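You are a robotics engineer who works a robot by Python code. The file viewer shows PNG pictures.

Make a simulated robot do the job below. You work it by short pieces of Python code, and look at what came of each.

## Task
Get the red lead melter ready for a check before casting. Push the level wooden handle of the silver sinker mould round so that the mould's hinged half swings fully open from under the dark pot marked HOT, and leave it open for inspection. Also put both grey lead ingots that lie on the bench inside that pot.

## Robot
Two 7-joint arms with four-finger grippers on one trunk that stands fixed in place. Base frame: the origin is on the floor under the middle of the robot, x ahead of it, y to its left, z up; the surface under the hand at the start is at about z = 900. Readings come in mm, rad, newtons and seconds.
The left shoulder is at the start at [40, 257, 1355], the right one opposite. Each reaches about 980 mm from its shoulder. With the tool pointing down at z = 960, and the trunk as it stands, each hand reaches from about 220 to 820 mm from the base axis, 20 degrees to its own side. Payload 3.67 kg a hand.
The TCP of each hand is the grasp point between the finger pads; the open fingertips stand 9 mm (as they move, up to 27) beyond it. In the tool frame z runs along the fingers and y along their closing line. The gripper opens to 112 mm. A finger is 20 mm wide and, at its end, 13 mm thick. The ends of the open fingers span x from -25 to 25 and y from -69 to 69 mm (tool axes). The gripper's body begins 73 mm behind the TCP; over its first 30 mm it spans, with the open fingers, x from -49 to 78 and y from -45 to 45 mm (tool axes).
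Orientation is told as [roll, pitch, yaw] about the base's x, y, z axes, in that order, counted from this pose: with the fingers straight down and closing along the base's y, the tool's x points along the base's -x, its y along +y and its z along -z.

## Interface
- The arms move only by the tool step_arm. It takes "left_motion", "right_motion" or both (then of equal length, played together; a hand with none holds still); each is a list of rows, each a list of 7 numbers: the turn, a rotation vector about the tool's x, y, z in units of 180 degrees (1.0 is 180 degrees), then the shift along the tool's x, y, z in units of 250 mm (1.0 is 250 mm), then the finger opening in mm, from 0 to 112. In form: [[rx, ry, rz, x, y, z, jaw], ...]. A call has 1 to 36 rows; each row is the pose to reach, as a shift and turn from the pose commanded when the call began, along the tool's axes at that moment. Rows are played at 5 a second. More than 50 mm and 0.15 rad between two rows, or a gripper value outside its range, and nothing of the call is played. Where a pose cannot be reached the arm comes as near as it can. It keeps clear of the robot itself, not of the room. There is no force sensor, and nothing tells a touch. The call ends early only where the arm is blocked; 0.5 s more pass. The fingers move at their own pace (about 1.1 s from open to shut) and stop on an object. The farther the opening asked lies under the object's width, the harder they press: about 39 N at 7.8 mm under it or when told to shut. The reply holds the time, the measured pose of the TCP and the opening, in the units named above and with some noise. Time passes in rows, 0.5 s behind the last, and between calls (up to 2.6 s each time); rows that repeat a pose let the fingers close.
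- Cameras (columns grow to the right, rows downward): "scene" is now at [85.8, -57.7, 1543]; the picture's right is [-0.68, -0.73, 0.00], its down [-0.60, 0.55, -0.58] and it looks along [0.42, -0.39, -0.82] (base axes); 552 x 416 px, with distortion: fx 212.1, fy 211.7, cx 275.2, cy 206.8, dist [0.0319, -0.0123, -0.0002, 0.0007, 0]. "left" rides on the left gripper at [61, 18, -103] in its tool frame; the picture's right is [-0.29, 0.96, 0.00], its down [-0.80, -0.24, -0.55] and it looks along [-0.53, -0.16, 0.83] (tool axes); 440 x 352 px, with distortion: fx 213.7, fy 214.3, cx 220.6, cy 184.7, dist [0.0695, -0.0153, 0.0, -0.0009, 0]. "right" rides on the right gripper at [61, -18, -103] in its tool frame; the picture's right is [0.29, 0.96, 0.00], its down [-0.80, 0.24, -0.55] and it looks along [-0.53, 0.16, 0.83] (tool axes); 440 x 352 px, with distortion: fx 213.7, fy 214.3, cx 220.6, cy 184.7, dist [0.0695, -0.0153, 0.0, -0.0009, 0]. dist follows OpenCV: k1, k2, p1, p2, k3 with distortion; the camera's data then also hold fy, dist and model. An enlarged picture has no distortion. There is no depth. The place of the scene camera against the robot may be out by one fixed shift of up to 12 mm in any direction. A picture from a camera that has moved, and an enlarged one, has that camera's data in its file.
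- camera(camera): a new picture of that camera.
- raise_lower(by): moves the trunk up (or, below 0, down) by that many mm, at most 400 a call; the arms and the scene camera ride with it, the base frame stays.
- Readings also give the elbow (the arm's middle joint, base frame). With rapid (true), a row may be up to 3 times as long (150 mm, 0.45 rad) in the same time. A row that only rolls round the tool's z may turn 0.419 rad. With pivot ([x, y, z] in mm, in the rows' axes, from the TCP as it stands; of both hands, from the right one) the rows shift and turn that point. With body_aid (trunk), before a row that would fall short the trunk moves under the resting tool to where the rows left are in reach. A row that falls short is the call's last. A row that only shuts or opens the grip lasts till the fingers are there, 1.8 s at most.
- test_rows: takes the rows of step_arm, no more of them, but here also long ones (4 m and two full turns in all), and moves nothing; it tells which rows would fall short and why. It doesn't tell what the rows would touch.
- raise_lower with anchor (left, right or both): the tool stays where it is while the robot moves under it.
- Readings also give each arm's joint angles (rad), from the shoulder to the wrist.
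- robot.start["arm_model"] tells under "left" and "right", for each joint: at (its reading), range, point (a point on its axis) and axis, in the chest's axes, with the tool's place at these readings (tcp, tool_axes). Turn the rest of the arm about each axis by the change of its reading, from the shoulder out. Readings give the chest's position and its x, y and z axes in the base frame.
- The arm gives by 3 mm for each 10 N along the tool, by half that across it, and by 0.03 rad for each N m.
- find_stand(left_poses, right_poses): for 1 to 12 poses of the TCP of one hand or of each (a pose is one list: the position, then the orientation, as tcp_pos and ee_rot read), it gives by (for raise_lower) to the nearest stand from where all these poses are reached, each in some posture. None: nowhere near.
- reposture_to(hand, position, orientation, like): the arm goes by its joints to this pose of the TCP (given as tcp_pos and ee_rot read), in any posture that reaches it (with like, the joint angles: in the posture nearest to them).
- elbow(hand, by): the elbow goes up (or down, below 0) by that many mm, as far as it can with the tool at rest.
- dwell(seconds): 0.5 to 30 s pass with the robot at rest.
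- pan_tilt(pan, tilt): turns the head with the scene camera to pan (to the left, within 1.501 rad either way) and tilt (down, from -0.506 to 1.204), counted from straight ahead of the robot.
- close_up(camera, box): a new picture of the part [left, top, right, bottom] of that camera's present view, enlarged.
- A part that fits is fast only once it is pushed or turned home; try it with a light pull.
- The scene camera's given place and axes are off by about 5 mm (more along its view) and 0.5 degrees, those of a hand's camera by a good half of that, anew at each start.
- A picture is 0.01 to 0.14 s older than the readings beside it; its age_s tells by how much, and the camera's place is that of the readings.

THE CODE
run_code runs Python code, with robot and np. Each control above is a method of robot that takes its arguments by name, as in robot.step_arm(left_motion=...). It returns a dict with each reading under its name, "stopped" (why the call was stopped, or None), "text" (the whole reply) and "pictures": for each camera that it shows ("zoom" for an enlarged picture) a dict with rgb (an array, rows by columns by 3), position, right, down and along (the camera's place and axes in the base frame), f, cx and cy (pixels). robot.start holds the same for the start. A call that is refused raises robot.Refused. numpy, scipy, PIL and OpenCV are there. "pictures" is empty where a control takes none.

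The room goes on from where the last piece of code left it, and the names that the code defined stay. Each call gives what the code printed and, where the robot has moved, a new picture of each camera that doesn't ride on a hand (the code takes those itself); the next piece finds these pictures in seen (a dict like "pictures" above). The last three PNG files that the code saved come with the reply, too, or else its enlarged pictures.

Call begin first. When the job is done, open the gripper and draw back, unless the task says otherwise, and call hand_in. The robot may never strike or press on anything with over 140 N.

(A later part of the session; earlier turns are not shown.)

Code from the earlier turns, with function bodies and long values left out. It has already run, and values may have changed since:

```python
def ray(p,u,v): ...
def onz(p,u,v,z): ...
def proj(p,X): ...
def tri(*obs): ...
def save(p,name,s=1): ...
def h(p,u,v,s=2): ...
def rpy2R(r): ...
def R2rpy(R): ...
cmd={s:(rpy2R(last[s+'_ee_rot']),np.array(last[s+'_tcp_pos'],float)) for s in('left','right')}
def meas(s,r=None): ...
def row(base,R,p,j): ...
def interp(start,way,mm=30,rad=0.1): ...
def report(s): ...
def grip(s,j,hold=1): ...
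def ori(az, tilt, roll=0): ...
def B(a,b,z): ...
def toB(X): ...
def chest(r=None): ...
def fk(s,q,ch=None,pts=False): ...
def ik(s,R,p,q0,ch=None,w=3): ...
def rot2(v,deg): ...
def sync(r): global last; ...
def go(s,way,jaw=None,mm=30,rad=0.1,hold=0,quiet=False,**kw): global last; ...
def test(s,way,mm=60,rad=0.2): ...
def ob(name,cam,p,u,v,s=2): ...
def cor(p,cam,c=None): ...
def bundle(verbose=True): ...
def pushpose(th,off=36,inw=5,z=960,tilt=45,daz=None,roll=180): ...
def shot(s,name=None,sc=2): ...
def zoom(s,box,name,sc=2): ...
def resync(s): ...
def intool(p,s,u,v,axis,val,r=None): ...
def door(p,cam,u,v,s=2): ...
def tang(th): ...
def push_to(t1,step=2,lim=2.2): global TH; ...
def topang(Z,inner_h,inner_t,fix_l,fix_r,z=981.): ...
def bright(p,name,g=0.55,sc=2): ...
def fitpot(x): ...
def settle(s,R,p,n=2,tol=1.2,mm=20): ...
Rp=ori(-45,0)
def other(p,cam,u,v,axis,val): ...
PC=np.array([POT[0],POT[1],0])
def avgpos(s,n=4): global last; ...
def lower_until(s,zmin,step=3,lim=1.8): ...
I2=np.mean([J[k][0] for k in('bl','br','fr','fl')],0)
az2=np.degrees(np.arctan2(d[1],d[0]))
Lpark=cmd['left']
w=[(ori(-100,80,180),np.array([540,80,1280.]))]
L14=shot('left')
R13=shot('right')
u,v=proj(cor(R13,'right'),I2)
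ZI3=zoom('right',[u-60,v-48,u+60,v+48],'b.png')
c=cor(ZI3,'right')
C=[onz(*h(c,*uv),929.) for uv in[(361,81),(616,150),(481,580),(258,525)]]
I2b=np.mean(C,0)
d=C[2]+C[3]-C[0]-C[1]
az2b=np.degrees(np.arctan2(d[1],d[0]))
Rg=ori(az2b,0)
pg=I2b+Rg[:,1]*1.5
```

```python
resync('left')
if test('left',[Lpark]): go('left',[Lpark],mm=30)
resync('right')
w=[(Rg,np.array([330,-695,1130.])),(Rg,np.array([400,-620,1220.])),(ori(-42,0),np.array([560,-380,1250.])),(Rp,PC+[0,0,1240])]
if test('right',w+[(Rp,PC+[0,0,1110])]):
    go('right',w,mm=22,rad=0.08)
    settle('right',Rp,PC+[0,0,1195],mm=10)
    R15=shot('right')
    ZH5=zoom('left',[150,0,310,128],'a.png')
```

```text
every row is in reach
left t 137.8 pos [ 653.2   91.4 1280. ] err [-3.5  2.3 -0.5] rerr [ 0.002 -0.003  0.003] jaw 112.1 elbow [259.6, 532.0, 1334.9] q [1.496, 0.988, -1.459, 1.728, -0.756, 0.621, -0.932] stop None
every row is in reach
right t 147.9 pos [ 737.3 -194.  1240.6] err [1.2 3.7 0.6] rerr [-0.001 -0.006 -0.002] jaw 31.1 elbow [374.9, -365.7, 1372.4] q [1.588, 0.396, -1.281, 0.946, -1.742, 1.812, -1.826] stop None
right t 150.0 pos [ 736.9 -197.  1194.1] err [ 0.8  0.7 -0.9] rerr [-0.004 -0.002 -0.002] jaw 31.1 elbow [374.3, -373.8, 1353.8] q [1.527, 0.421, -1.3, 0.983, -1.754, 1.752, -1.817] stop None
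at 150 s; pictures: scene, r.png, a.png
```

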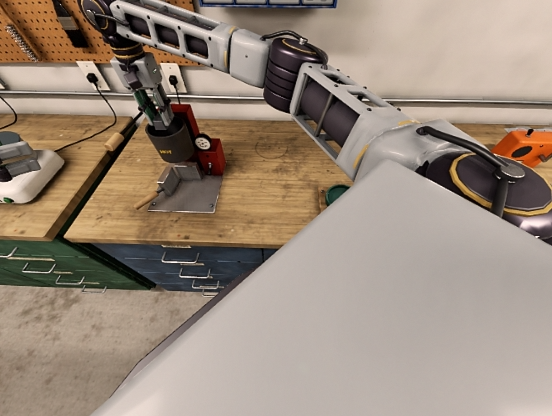

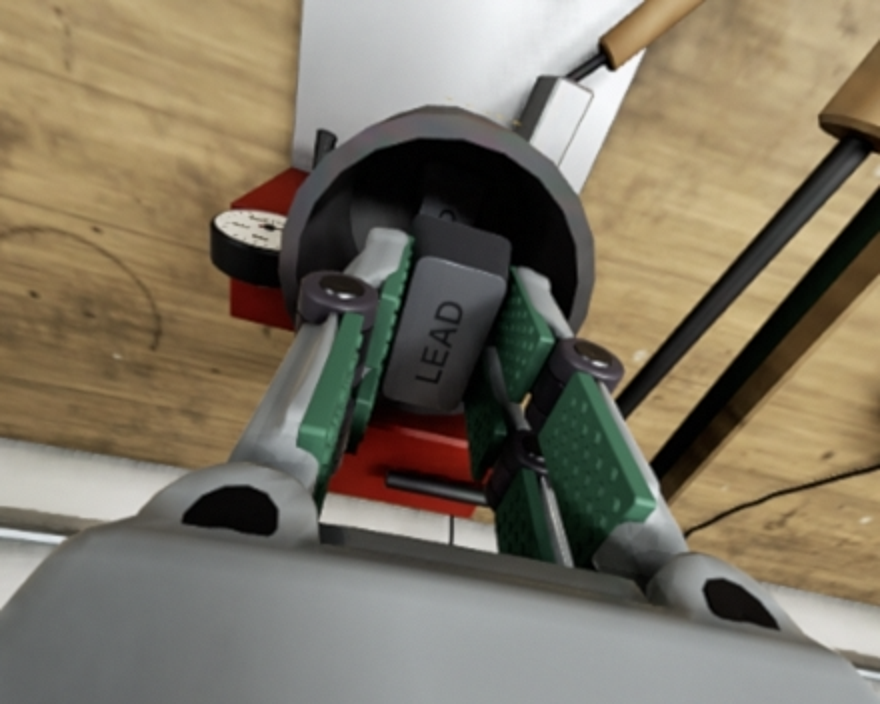

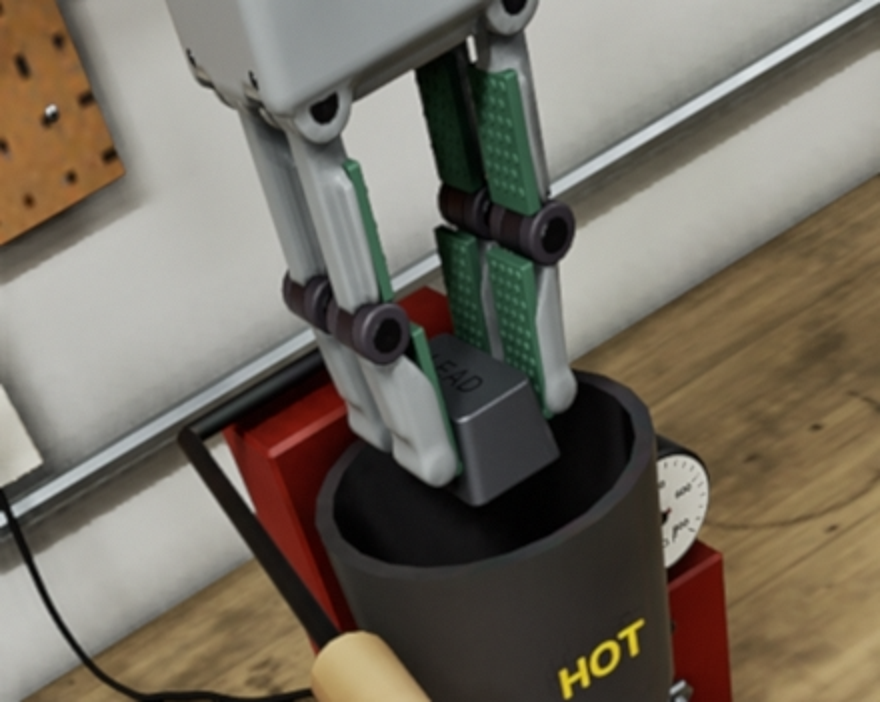

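```python
PC2=np.array([735.5,-196.8,0])
settle('right',Rp,PC2+[0,0,1160],mm=8)
go('right',[(Rp,PC2+[0,0,1130])],mm=6)
lower_until('right',1108,step=3,lim=2.0)
R16=shot('right')
ZH6=zoom('left',[150,20,310,148],'a.png')
```

```text
right t 152.1 pos [ 736.3 -198.8 1160.8] err [ 0.8 -2.   0.8] rerr [-0.004  0.001 -0.002] jaw 31.1 elbow [373.0, -374.7, 1337.4] q [1.482, 0.433, -1.314, 0.998, -1.765, 1.707, -1.813] stop None
right t 153.6 pos [ 734.2 -199.  1132. ] err [-1.3 -2.2  2. ] rerr [-0.004  0.001 -0.002] jaw 31.1 elbow [372.6, -376.8, 1325.6] q [1.445, 0.44, -1.326, 1.011, -1.775, 1.667, -1.808] stop None
[ 733.95  -199.2   1132.125] 2.125
[ 734.5 -198.7 1128.4] lag -0.7 31.1 1358.2
[ 734.625 -197.1   1124.225] lag -1.9 31.1 1358.2
[ 734.375 -197.725 1122.3  ] lag -0.8 31.1 1358.2
[ 734.125 -197.6   1120.35 ] lag 0.2 31.1 1357.8
[ 734.75  -197.5   1119.325] lag 2.2 31.1 1357.0
contact
at 168 s; pictures: scene, r.png, a.png
```

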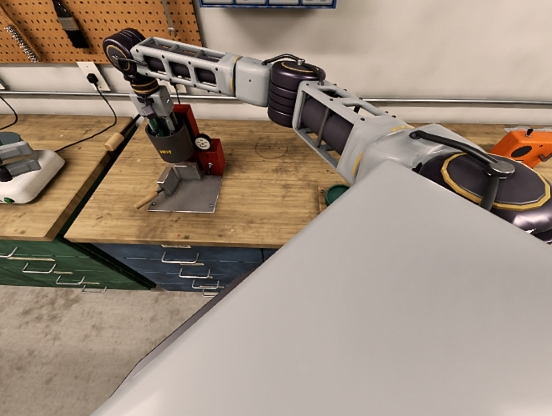

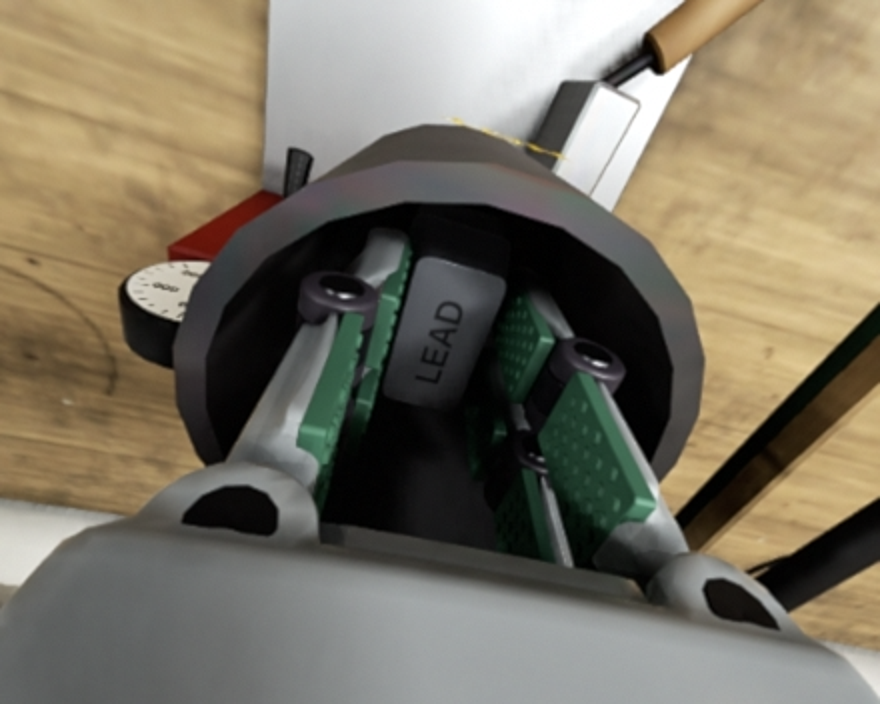

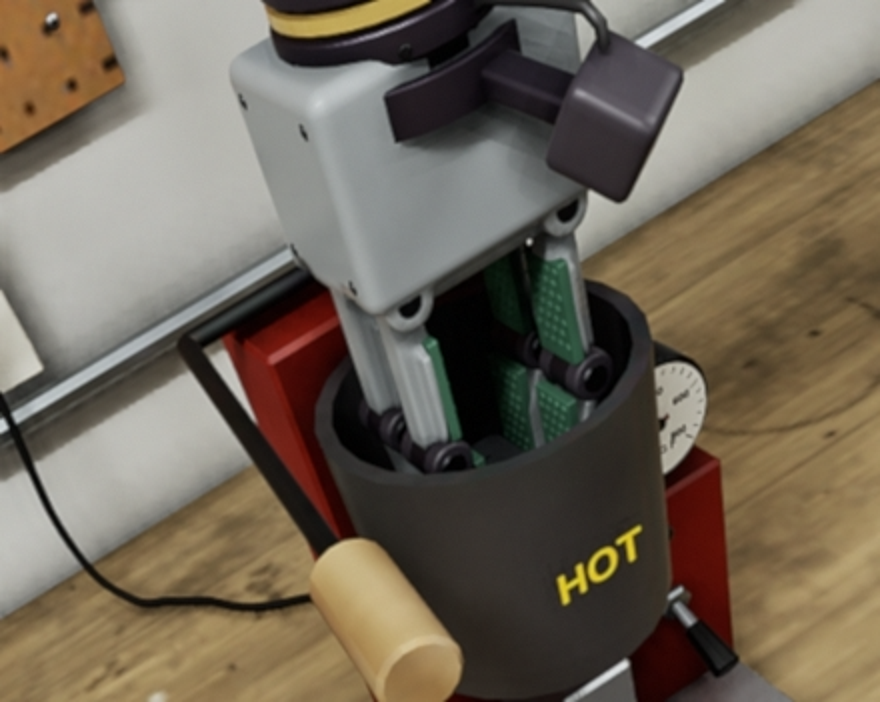

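```python
go('right',[(cmd['right'][0],cmd['right'][1]+[0,0,2.5])])
grip('right',39,hold=2)
go('right',[(cmd['right'][0],cmd['right'][1]+[0,0,30])],mm=5)
go('right',[(Rp,PC2+[0,0,1240])],mm=12)
grip('right',112,hold=2)
R17=shot('right')
u,v=proj(cor(R17,'right'),PC+[0,0,1120])
ZQ2=zoom('right',[u-75,v-60,u+75,v+60],'a.png');bright(ZQ2,'a.png')
```

```text
right t 168.6 pos [ 734.9 -197.5 1119. ] err [-0.6 -0.7  1.5] rerr [-0.004  0.001 -0.002] jaw 31.1 elbow [369.4, -376.9, 1320.9] q [1.433, 0.431, -1.333, 0.995, -1.778, 1.649, -1.815] stop None
right t 169.8 pos [ 735.7 -196.1 1117.3] err [ 0.2  0.7 -0.2] rerr [0.004 0.004 0.001] jaw 39.4 elbow [370.4, -374.7, 1317.3] q [1.428, 0.435, -1.33, 0.997, -1.775, 1.646, -1.82] stop None
right t 171.3 pos [ 734.4 -197.3 1147.7] err [-1.1 -0.5  0.2] rerr [0.006 0.003 0.001] jaw 39.4 elbow [370.2, -374.0, 1331.4] q [1.466, 0.435, -1.319, 1.0, -1.761, 1.688, -1.819] stop None
right t 173.3 pos [ 734.9 -197.7 1241. ] err [-0.6 -0.9  1. ] rerr [0.006 0.003 0.001] jaw 39.4 elbow [378.0, -367.7, 1375.4] q [1.592, 0.407, -1.292, 0.949, -1.723, 1.81, -1.833] stop None
right t 174.4 pos [ 735.2 -197.8 1241.1] err [-0.3 -1.   1.1] rerr [0.004 0.004 0.002] jaw 112.2 elbow [375.0, -366.3, 1374.3] q [1.593, 0.403, -1.292, 0.942, -1.723, 1.813, -1.834] stop None
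at 174 s; pictures: scene, r.png, a.png
```

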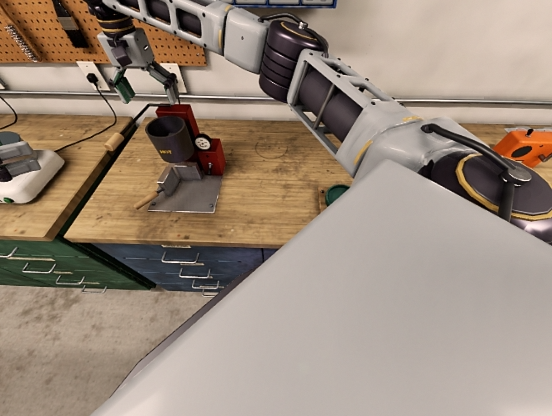

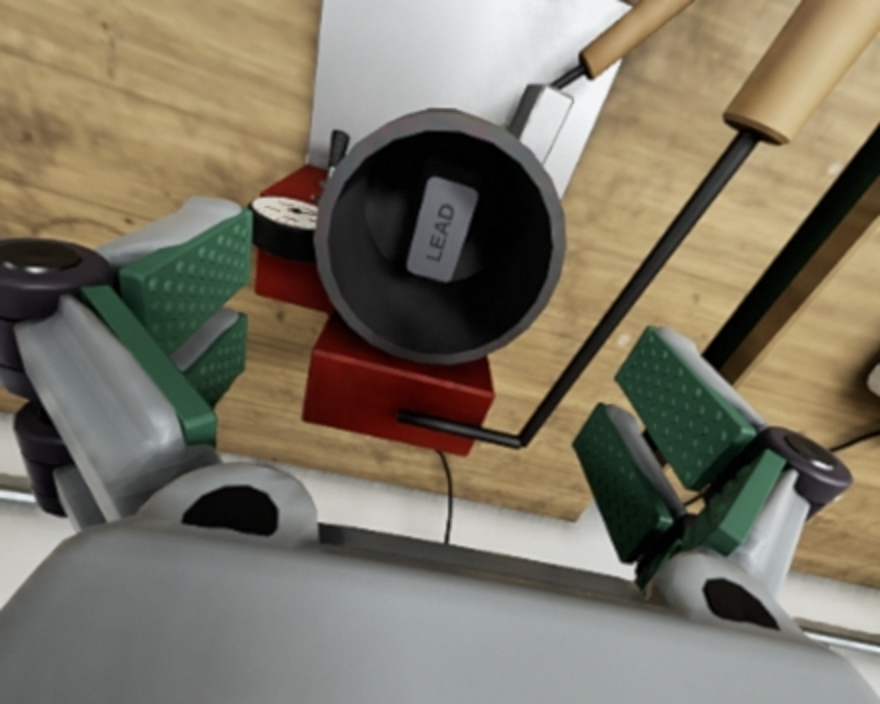

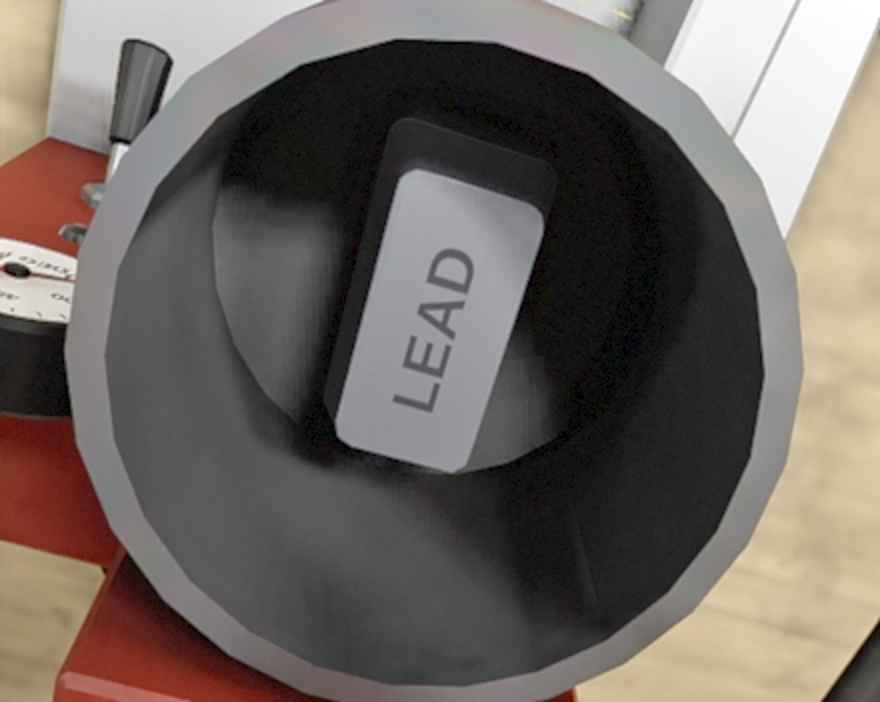

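```python
resync('right')
w=[(ori(-45,0),np.array([680,-220,1280.]))]
go('right',w,mm=25)
R18=robot.camera(camera='right')['pictures']['right']
u,v=proj(cor(R18,'right'),PC+[0,0,1120])
ZQ3=zoom('right',[u-60,v-48,u+60,v+48],'b.png');bright(ZQ3,'b.png')
w=[(ori(-45,10),np.array([470,-420,1300.]))]
if test('right',w): go('right',w,mm=30)
resync('left')
w=[(ori(-60,55,180),np.array([500,200,1300.]))]
if test('left',w): go('left',w,mm=30)
last=robot.dwell(seconds=5)
ZF=zoom('scene',[120,140,240,230],'a.png')
ZF2=zoom('scene',[90,85,280,228],'c.png')
c=cor(ZF,'scene')
for nm,p in dict(inner_h=B(-147,116.5,981),inner_t=B(-154.3,39.7,981),fl=B(-141,123.4,981),fr=B(-63,124.5,981)).items(): print(nm,proj(c,p)*2)
```

```text
right t 175.6 pos [ 679.1 -221.3 1279.4] err [-0.9 -1.3 -0.6] rerr [-0.003 -0.001  0.001] jaw 112.2 elbow [346.7, -426.3, 1389.7] q [1.655, 0.593, -1.333, 1.241, -1.604, 1.859, -1.707] stop None
every row is in reach
right t 178.8 pos [ 470.8 -420.9 1297.8] err [ 0.8 -0.9 -2.2] rerr [ 0.001 -0.006  0.   ] jaw 112.2 elbow [123.8, -598.1, 1376.9] q [1.691, 1.417, -1.288, 2.044, -1.55, 1.885, -1.749] stop None
every row is in reach
left t 181.3 pos [ 499.1  197.  1299.3] err [-0.9 -3.  -0.7] rerr [-0.002 -0.004  0.004] jaw 112.1 elbow [97.8, 604.6, 1365.4] q [1.674, 1.499, -1.484, 2.255, -1.126, 0.792, -0.393] stop None
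inner_h [482.291 250.305]
inner_t [399.182 392.646]
fl [502.358 238.654]
fr [694.02  242.059]
at 186 s; pictures: scene, b.png, a.png, c.png
```

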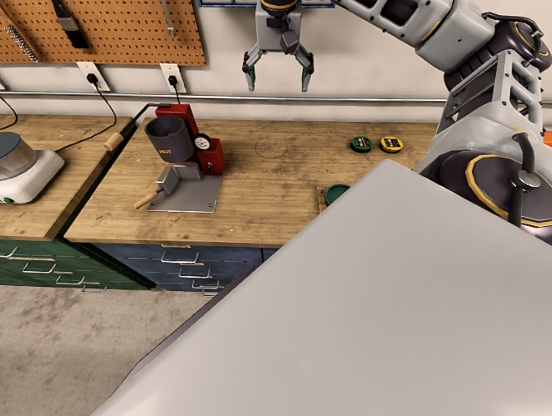

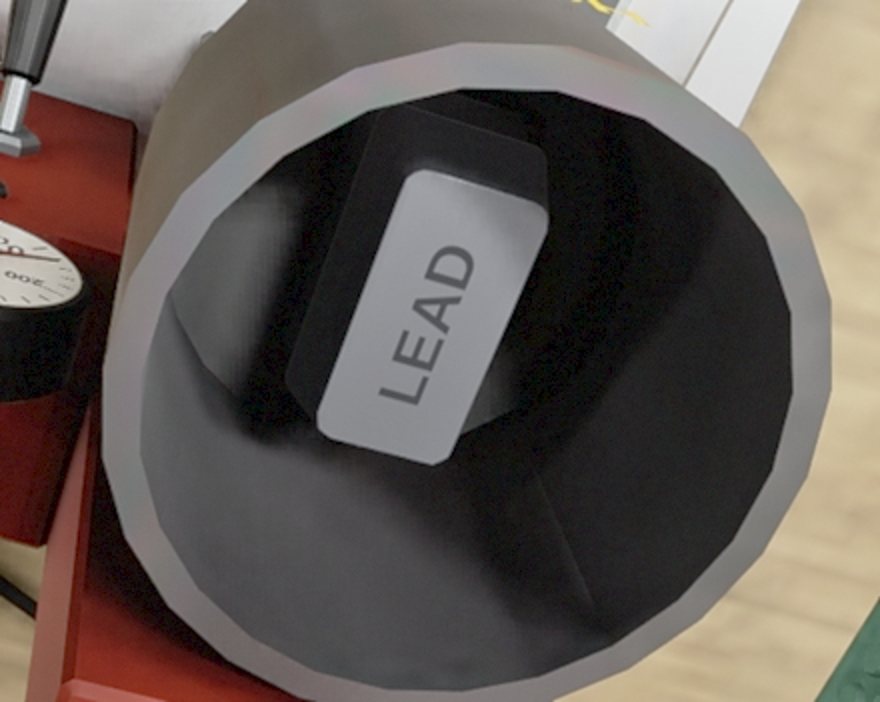

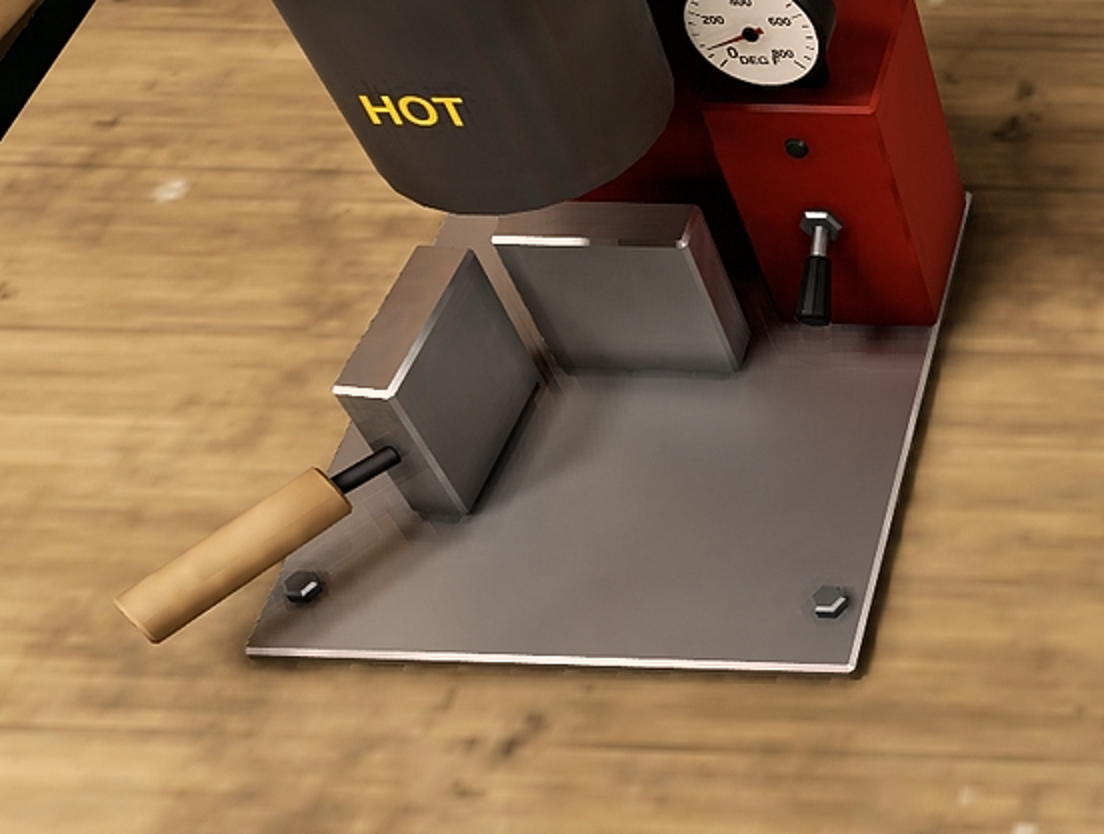

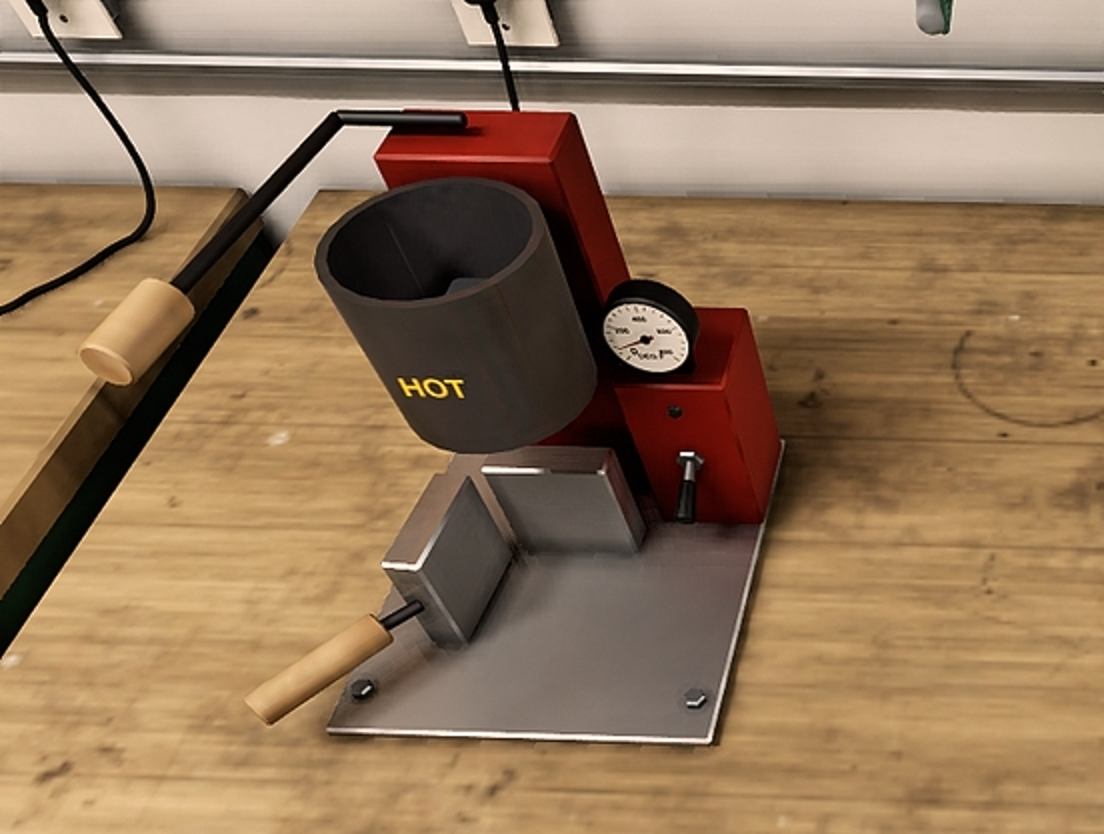

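Request:
hand_in()

```text
Handed in.
```

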